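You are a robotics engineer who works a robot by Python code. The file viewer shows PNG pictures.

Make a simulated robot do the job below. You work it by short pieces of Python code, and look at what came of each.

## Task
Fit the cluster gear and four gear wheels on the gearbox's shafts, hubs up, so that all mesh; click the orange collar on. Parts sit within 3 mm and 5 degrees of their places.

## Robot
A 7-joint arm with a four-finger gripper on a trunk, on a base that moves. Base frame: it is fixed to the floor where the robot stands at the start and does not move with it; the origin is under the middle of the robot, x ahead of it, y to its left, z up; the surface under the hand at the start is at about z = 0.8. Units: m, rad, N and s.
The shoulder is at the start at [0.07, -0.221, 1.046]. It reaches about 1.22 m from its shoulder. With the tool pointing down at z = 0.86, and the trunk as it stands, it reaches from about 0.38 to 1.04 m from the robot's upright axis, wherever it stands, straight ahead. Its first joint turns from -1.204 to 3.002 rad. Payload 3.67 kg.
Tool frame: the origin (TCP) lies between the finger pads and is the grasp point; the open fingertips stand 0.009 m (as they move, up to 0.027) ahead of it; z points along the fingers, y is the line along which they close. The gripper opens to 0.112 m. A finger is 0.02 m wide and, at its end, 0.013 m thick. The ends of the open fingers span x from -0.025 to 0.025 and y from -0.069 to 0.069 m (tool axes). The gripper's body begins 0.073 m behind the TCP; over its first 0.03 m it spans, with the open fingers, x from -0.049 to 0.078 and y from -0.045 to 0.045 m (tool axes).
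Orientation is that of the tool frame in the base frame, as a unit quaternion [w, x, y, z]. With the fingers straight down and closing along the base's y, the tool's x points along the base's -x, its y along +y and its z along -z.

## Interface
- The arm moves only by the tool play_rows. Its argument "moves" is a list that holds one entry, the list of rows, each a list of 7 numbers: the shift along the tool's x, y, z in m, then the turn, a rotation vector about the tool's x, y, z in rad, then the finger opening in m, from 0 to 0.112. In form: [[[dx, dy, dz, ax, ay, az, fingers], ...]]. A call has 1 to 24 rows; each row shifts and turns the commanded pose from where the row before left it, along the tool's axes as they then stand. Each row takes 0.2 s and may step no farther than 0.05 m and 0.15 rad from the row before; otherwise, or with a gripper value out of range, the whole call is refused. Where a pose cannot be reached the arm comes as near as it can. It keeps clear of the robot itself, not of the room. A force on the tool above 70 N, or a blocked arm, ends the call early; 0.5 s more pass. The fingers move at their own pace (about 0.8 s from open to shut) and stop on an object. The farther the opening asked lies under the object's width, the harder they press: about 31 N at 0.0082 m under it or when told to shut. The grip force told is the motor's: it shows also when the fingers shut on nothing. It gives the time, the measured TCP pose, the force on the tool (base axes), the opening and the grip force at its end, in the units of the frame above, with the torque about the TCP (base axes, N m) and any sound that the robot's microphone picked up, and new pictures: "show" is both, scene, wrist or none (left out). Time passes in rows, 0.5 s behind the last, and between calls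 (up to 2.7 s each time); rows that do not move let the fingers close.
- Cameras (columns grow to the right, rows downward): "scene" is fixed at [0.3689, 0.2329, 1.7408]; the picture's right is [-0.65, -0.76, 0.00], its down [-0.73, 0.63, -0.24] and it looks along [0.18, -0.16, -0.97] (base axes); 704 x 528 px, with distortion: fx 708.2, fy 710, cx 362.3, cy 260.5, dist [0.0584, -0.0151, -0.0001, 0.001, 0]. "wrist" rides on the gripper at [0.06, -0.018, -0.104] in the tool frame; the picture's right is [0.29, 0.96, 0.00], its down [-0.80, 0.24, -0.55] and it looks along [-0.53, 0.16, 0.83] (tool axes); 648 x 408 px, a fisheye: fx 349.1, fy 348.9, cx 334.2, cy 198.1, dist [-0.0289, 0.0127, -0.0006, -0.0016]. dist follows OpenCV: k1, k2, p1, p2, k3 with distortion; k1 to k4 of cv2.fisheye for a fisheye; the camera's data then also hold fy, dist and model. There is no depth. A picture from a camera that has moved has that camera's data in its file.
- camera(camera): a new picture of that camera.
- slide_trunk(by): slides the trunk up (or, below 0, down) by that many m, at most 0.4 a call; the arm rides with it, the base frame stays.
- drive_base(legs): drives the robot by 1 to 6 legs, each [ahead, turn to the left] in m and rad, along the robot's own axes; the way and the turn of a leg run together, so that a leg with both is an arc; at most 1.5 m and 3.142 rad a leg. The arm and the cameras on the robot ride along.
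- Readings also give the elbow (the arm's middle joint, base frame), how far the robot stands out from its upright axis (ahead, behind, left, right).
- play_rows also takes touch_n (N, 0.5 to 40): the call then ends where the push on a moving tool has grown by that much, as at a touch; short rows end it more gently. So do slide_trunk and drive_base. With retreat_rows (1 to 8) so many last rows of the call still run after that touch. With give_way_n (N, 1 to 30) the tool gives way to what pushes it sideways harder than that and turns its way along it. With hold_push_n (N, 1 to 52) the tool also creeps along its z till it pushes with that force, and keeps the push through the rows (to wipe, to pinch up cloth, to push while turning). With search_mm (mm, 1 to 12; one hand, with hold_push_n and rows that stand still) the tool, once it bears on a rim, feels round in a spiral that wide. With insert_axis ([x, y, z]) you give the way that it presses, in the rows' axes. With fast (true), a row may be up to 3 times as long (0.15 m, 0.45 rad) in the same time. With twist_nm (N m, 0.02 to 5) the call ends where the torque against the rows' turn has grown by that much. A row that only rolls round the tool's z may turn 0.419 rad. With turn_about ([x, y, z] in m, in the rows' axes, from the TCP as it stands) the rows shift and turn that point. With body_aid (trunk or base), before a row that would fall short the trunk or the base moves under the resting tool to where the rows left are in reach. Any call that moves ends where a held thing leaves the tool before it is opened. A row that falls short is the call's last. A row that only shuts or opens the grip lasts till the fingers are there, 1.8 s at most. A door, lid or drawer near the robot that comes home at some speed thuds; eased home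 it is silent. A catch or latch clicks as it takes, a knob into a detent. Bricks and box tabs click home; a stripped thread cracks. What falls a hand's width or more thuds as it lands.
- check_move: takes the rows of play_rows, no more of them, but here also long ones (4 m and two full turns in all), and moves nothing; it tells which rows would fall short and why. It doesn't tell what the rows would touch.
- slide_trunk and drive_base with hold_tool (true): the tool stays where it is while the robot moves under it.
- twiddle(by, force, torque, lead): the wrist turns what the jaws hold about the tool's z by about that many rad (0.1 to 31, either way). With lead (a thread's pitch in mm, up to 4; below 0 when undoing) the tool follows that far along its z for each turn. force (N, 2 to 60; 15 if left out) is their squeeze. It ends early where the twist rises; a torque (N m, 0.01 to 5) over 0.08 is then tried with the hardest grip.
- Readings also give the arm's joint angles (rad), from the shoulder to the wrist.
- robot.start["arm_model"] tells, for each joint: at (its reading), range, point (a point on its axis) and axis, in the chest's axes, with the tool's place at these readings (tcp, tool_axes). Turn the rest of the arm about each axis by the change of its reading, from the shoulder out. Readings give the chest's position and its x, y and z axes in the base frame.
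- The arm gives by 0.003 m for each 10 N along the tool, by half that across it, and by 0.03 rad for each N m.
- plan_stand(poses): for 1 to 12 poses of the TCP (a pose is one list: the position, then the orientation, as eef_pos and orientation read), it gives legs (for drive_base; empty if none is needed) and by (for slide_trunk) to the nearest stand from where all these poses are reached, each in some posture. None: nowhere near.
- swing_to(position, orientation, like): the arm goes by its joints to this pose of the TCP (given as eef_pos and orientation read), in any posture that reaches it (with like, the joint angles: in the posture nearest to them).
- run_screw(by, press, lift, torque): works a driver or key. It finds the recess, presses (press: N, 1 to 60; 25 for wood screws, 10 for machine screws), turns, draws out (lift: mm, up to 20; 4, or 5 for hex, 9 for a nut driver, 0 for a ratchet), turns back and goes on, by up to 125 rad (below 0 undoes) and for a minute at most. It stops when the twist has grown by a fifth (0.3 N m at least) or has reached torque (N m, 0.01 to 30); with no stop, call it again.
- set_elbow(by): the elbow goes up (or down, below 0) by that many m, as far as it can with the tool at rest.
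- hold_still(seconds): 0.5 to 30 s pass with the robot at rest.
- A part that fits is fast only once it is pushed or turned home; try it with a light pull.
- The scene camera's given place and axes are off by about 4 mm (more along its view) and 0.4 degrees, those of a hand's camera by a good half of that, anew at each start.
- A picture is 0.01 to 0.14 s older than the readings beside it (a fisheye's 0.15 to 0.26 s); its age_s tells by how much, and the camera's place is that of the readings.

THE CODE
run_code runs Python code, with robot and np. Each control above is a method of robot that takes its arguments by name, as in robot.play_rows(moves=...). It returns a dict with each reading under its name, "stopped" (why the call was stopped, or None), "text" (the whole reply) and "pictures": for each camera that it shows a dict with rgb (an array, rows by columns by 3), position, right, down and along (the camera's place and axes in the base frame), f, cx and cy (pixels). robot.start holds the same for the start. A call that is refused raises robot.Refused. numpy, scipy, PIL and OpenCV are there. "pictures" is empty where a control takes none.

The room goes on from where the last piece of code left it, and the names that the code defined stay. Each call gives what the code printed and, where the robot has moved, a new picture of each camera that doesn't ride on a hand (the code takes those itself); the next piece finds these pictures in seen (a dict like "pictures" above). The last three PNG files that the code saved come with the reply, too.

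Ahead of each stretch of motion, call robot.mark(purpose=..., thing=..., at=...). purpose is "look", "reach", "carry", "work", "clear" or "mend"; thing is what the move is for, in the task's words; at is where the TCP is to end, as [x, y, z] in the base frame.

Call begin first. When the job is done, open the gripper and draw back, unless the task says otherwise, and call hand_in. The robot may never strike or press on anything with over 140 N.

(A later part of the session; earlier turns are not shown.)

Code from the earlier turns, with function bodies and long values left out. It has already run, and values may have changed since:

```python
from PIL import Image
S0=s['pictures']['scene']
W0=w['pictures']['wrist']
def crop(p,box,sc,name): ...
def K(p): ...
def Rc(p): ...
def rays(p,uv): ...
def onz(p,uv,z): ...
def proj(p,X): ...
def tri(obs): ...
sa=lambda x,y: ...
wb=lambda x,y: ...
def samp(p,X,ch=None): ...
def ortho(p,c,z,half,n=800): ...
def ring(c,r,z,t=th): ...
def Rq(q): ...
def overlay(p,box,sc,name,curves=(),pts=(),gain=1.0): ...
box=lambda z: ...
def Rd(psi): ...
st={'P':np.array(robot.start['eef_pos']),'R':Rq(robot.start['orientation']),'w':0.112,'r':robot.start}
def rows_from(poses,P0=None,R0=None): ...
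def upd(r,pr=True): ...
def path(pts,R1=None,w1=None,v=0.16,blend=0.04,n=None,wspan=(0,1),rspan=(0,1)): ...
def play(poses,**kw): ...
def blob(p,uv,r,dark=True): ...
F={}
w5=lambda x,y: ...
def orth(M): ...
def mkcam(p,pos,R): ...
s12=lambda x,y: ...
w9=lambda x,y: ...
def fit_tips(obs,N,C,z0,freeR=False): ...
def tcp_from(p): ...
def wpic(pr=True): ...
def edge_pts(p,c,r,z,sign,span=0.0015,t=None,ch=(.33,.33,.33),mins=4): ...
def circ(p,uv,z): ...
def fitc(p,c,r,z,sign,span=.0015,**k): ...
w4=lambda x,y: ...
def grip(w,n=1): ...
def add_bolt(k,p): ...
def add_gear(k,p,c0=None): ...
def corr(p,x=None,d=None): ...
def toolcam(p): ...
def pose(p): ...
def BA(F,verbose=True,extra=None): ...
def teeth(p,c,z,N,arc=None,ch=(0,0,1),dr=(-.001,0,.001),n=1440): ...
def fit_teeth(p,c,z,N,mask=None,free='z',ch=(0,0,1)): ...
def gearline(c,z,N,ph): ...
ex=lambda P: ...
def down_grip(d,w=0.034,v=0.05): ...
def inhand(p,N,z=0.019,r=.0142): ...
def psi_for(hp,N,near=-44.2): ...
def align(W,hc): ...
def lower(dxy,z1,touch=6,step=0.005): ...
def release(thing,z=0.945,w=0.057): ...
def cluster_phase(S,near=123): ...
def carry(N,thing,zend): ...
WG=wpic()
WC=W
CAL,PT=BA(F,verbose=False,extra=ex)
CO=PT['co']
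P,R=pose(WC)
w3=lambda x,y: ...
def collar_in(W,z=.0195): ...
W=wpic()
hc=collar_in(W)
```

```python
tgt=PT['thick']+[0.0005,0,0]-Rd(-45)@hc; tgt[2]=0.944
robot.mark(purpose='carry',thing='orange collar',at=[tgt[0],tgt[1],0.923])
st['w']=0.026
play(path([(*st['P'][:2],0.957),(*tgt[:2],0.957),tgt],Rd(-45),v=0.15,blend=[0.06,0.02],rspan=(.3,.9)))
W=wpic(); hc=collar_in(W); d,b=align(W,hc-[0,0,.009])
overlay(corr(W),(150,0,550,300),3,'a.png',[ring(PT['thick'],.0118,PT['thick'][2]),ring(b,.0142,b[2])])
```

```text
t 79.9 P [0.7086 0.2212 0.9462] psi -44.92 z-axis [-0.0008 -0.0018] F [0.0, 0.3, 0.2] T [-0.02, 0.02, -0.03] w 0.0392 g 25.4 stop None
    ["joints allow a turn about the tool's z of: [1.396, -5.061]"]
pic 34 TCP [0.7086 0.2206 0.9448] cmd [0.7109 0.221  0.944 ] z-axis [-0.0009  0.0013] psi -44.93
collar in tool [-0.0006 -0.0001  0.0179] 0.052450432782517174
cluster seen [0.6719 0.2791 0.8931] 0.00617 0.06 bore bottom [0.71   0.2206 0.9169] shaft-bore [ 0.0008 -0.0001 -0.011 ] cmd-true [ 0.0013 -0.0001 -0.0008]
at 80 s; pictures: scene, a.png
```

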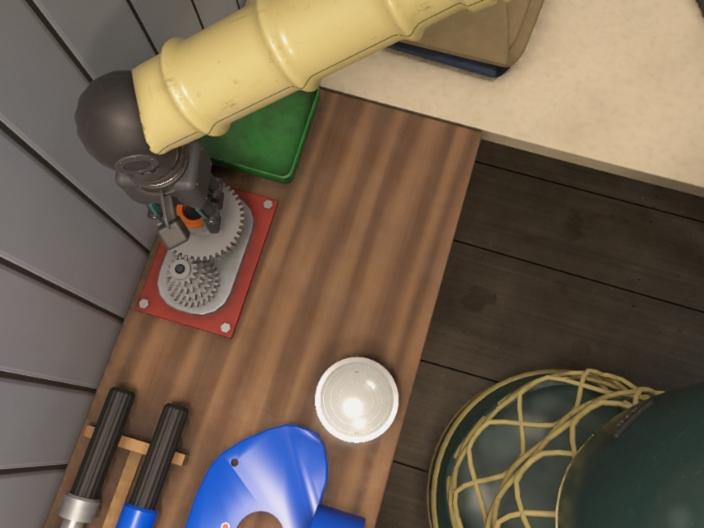

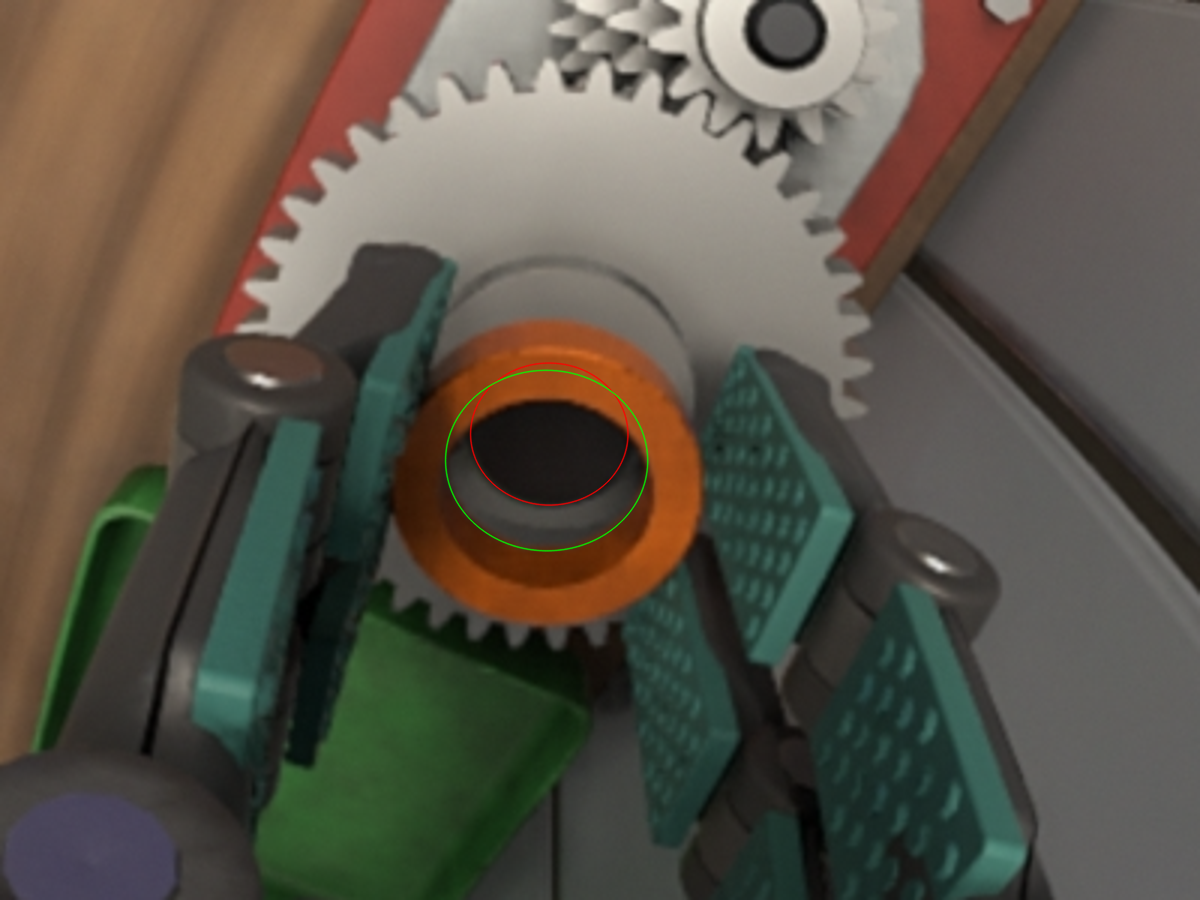

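```python
r=lower([0.0005,0.0],0.915,touch=12,step=0.003)
W=wpic(); crop(W,(230,60,450,260),5,'a.png'); collar_in(W)
```

```text
t 82.4 P [0.7112 0.2206 0.9262] psi -44.92 z-axis [-0.0008 -0.0018] F [0.3, -1.0, 0.7] T [0.01, -0.04, -0.02] w 0.0392 g 25.5 stop stopped in row 10: the force on the tool changed by as much as was asked; the commanded pose now lies on the row's line, as far along as the tool got
    ["joints allow a turn about the tool's z of: [1.396, -5.061]", 'heard: snap', "stopped in row 10: the force on the tool changed by as much as was asked; the commanded pose now lies on the row's line, as far along as the tool got"]
pic 35 TCP [0.7107 0.2216 0.9252] cmd [0.7114 0.221  0.9262] z-axis [-0.0007  0.0014] psi -45.02
collar in tool [-0.0007 -0.      0.0182] 0.05092391611094711
at 82 s; pictures: scene, a.png
```

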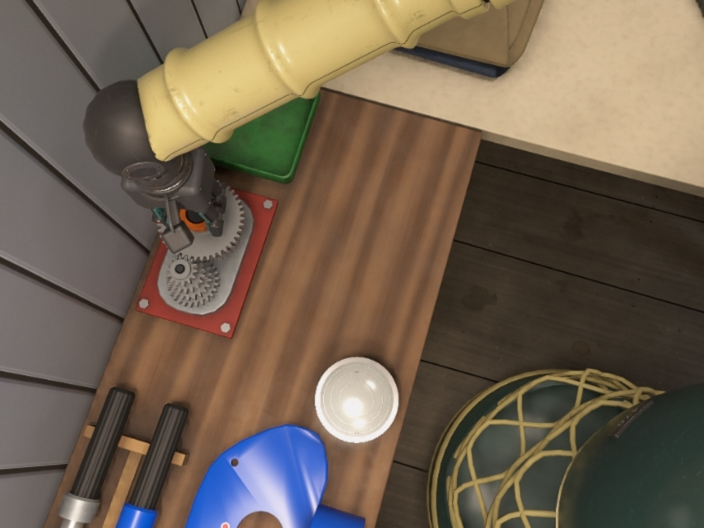

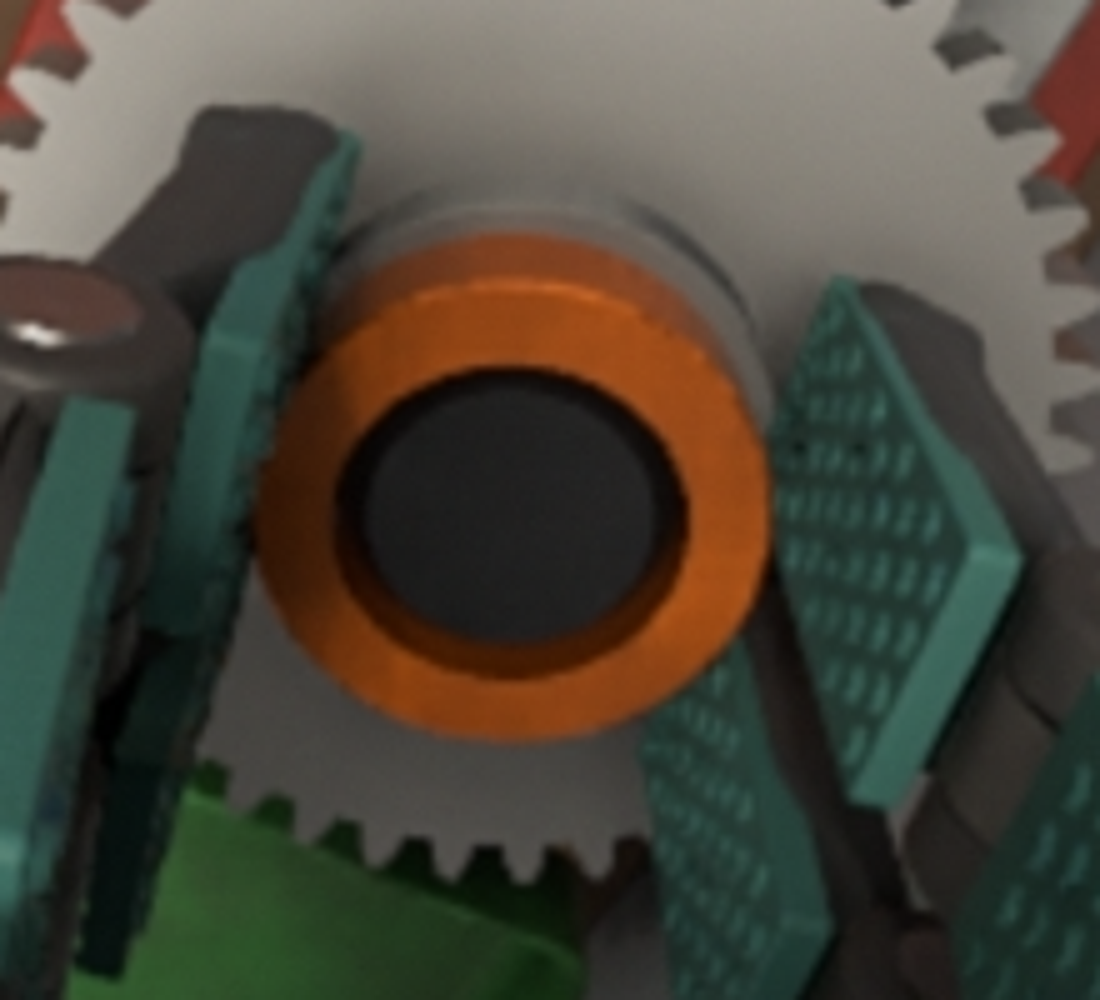

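```python
robot.mark(purpose='work',thing='orange collar',at=[*st['P'][:2],0.924])
r=lower([0,0],0.916,touch=20,step=0.002)
W=wpic(); collar_in(W); z0=W['P'][2]; im0=overlay(W,(230,0,480,260),3,None)
P0=st['P'].copy();R0=st['R'].copy()
r=play([(P0+[0,0,dz],R0,st['w']) for dz in (0.0008,0.0016,0.0024,0.003,0.003,0.003)],touch_n=5)
W=wpic(); collar_in(W); im1=overlay(W,(230,0,480,260),3,None)
Image.fromarray(np.hstack([im0,im1])).save('a.png')
```

```text
t 84.4 P [0.7115 0.2201 0.9248] psi -45.03 z-axis [-0.0003  0.0045] F [-0.4, -0.3, 0.2] T [0.08, -0.05, -0.05] w 0.0392 g 25.4 stop stopped in row 6: the force on the tool changed by as much as was asked; the commanded pose now lies on the row's line, as far along as the tool got
    ["joints allow a turn about the tool's z of: [1.396, -5.061]", "stopped in row 6: the force on the tool changed by as much as was asked; the commanded pose now lies on the row's line, as far along as the tool got"]
pic 36 TCP [0.7115 0.2215 0.9245] cmd [0.7114 0.221  0.9248] z-axis [0.0027 0.0036] psi -45.05
collar in tool [-0.0006 -0.      0.0172] 0.049790205394714335
t 85.9 P [0.7115 0.2201 0.9248] psi -45.03 z-axis [-0.0003  0.0045] F [-1.1, -0.1, -2.4] T [0.07, -0.03, -0.04] w 0.0392 g 24.9 stop stopped in row 5: the force on the tool changed by as much as was asked; the commanded pose now lies on the row's line, as far along as the tool got
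    ["joints allow a turn about the tool's z of: [1.396, -5.061]", "stopped in row 5: the force on the tool changed by as much as was asked; the commanded pose now lies on the row's line, as far along as the tool got"]
pic 37 TCP [0.7115 0.2216 0.9246] cmd [0.7115 0.2201 0.9248] z-axis [0.003  0.0039] psi -45.06
collar in tool [-0.0006 -0.      0.0173] 0.051808000933864506
at 86 s; pictures: scene, a.png
```

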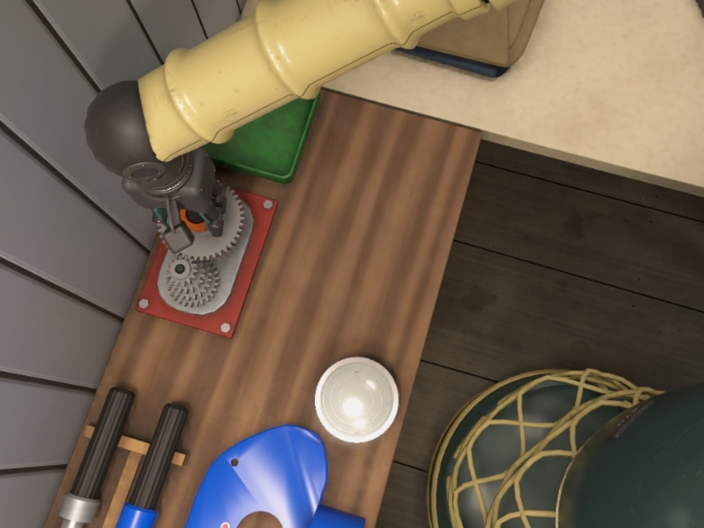

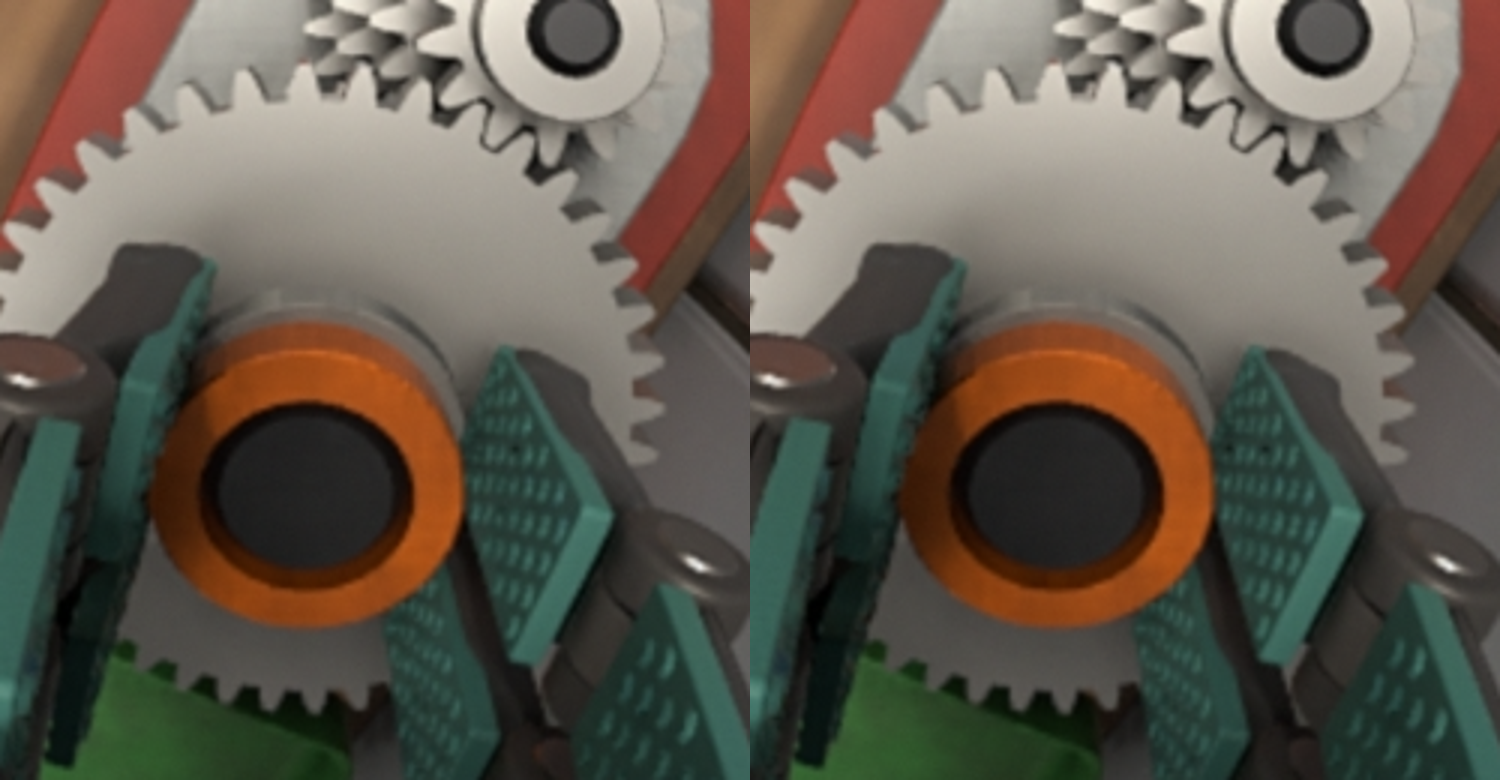

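```python
st['P']=np.array([P0[0],P0[1],0.925]); st['R']=R0
robot.mark(purpose='clear',thing='orange collar',at=[0.60,0.13,1.0])
op=[(st['P'],st['R'],0.056)]*2; st['w']=0.056
play(op+path([(*st['P'][:2],0.98),(0.60,0.13,1.0)],w1=0.08,v=0.14,blend=0.03,wspan=(.5,1)))
W=wpic(); crop(W,(0,0,648,408),2,'a.png'); crop(W,(400,20,600,200),6,'b.png')
S=robot.camera(camera='scene')['pictures']['scene']; crop(S,(125,160,295,345),6,'c.png')
```

```text
t 88.9 P [0.5999 0.1293 0.9995] psi -44.92 z-axis [0.0034 0.0029] F [-0.9, 0.7, -1.1] T [-0.02, 0.01, -0.04] w 0.0806 g 0.1 stop None
    ["joints allow a turn about the tool's z of: [1.571, -5.411]"]
pic 38 TCP [0.5979 0.129  0.9992] cmd [0.6  0.13 1.  ] z-axis [0.006  0.0045] psi -45.07
at 89 s; pictures: scene, a.png, b.png, c.png
```

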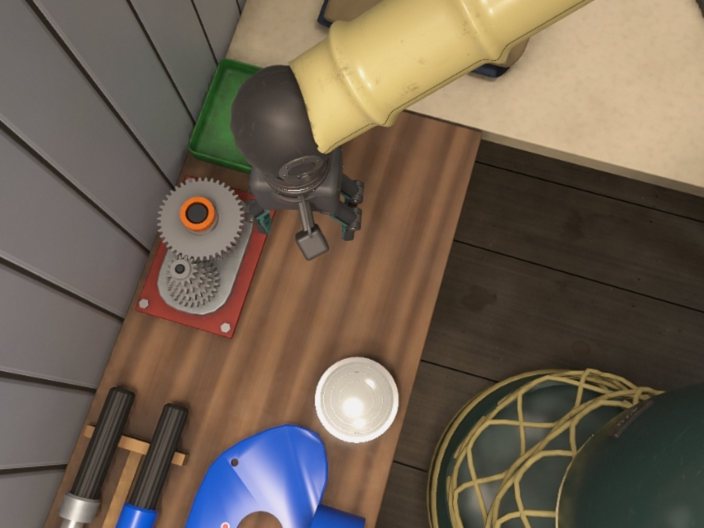

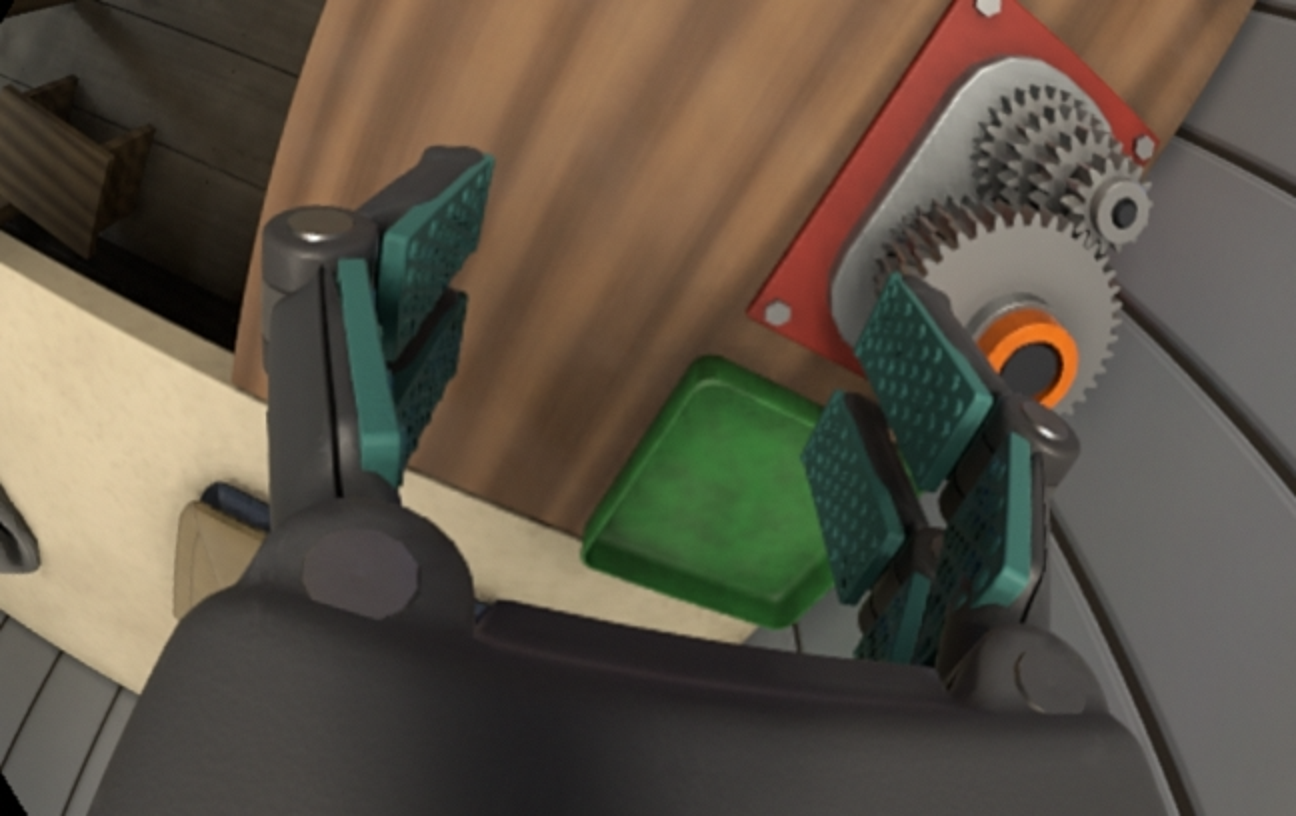

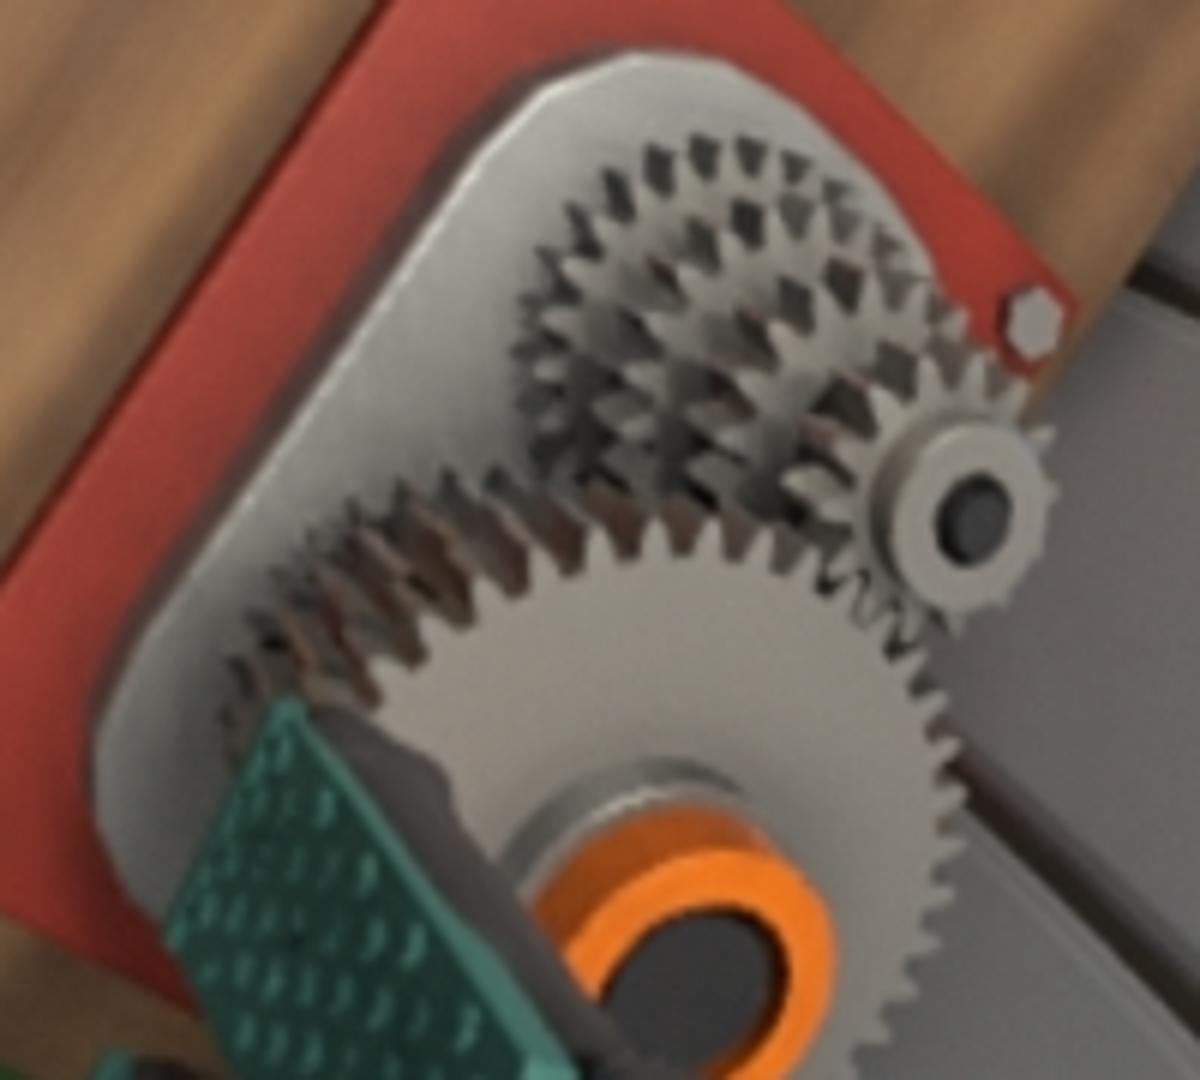

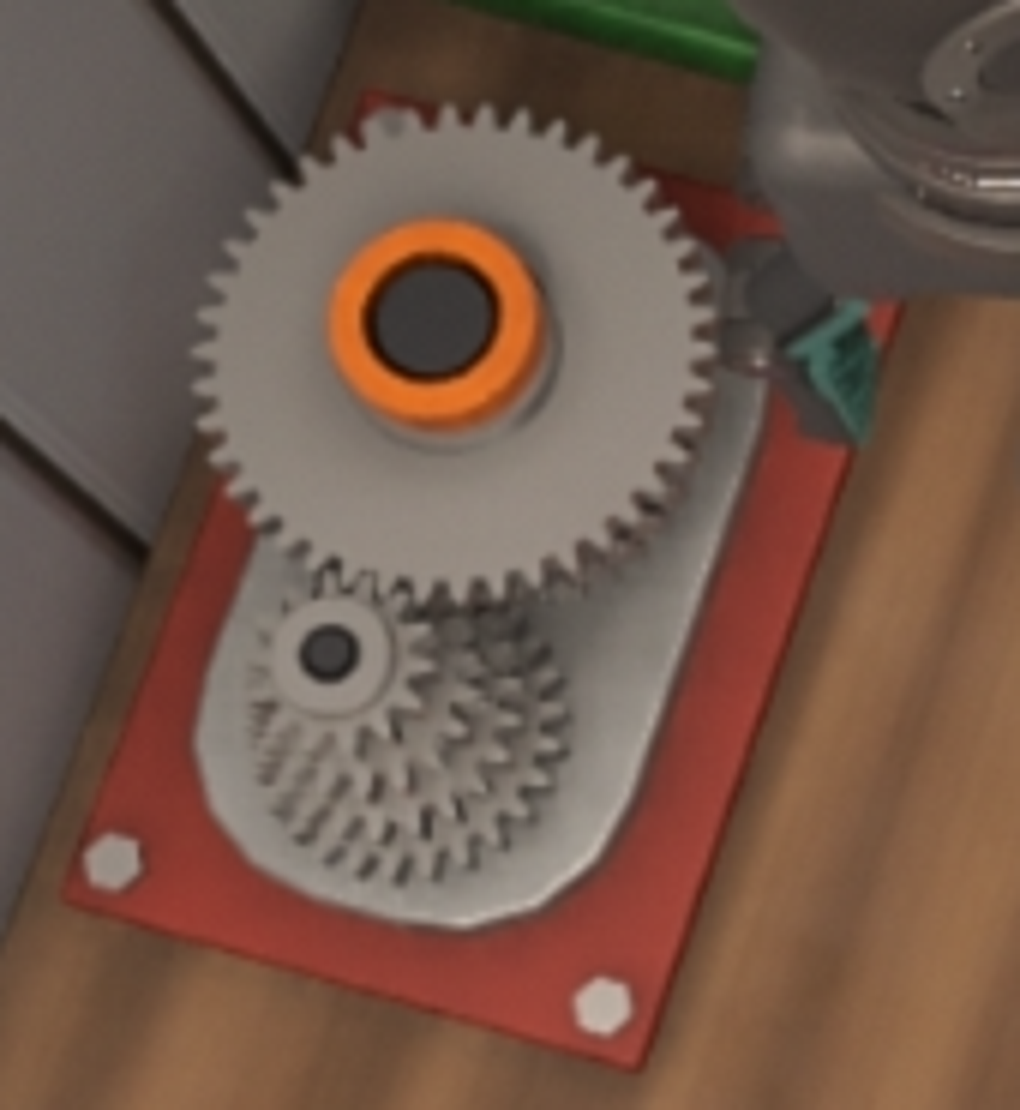

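Request:
hand_in()

```text
Handed in.
```

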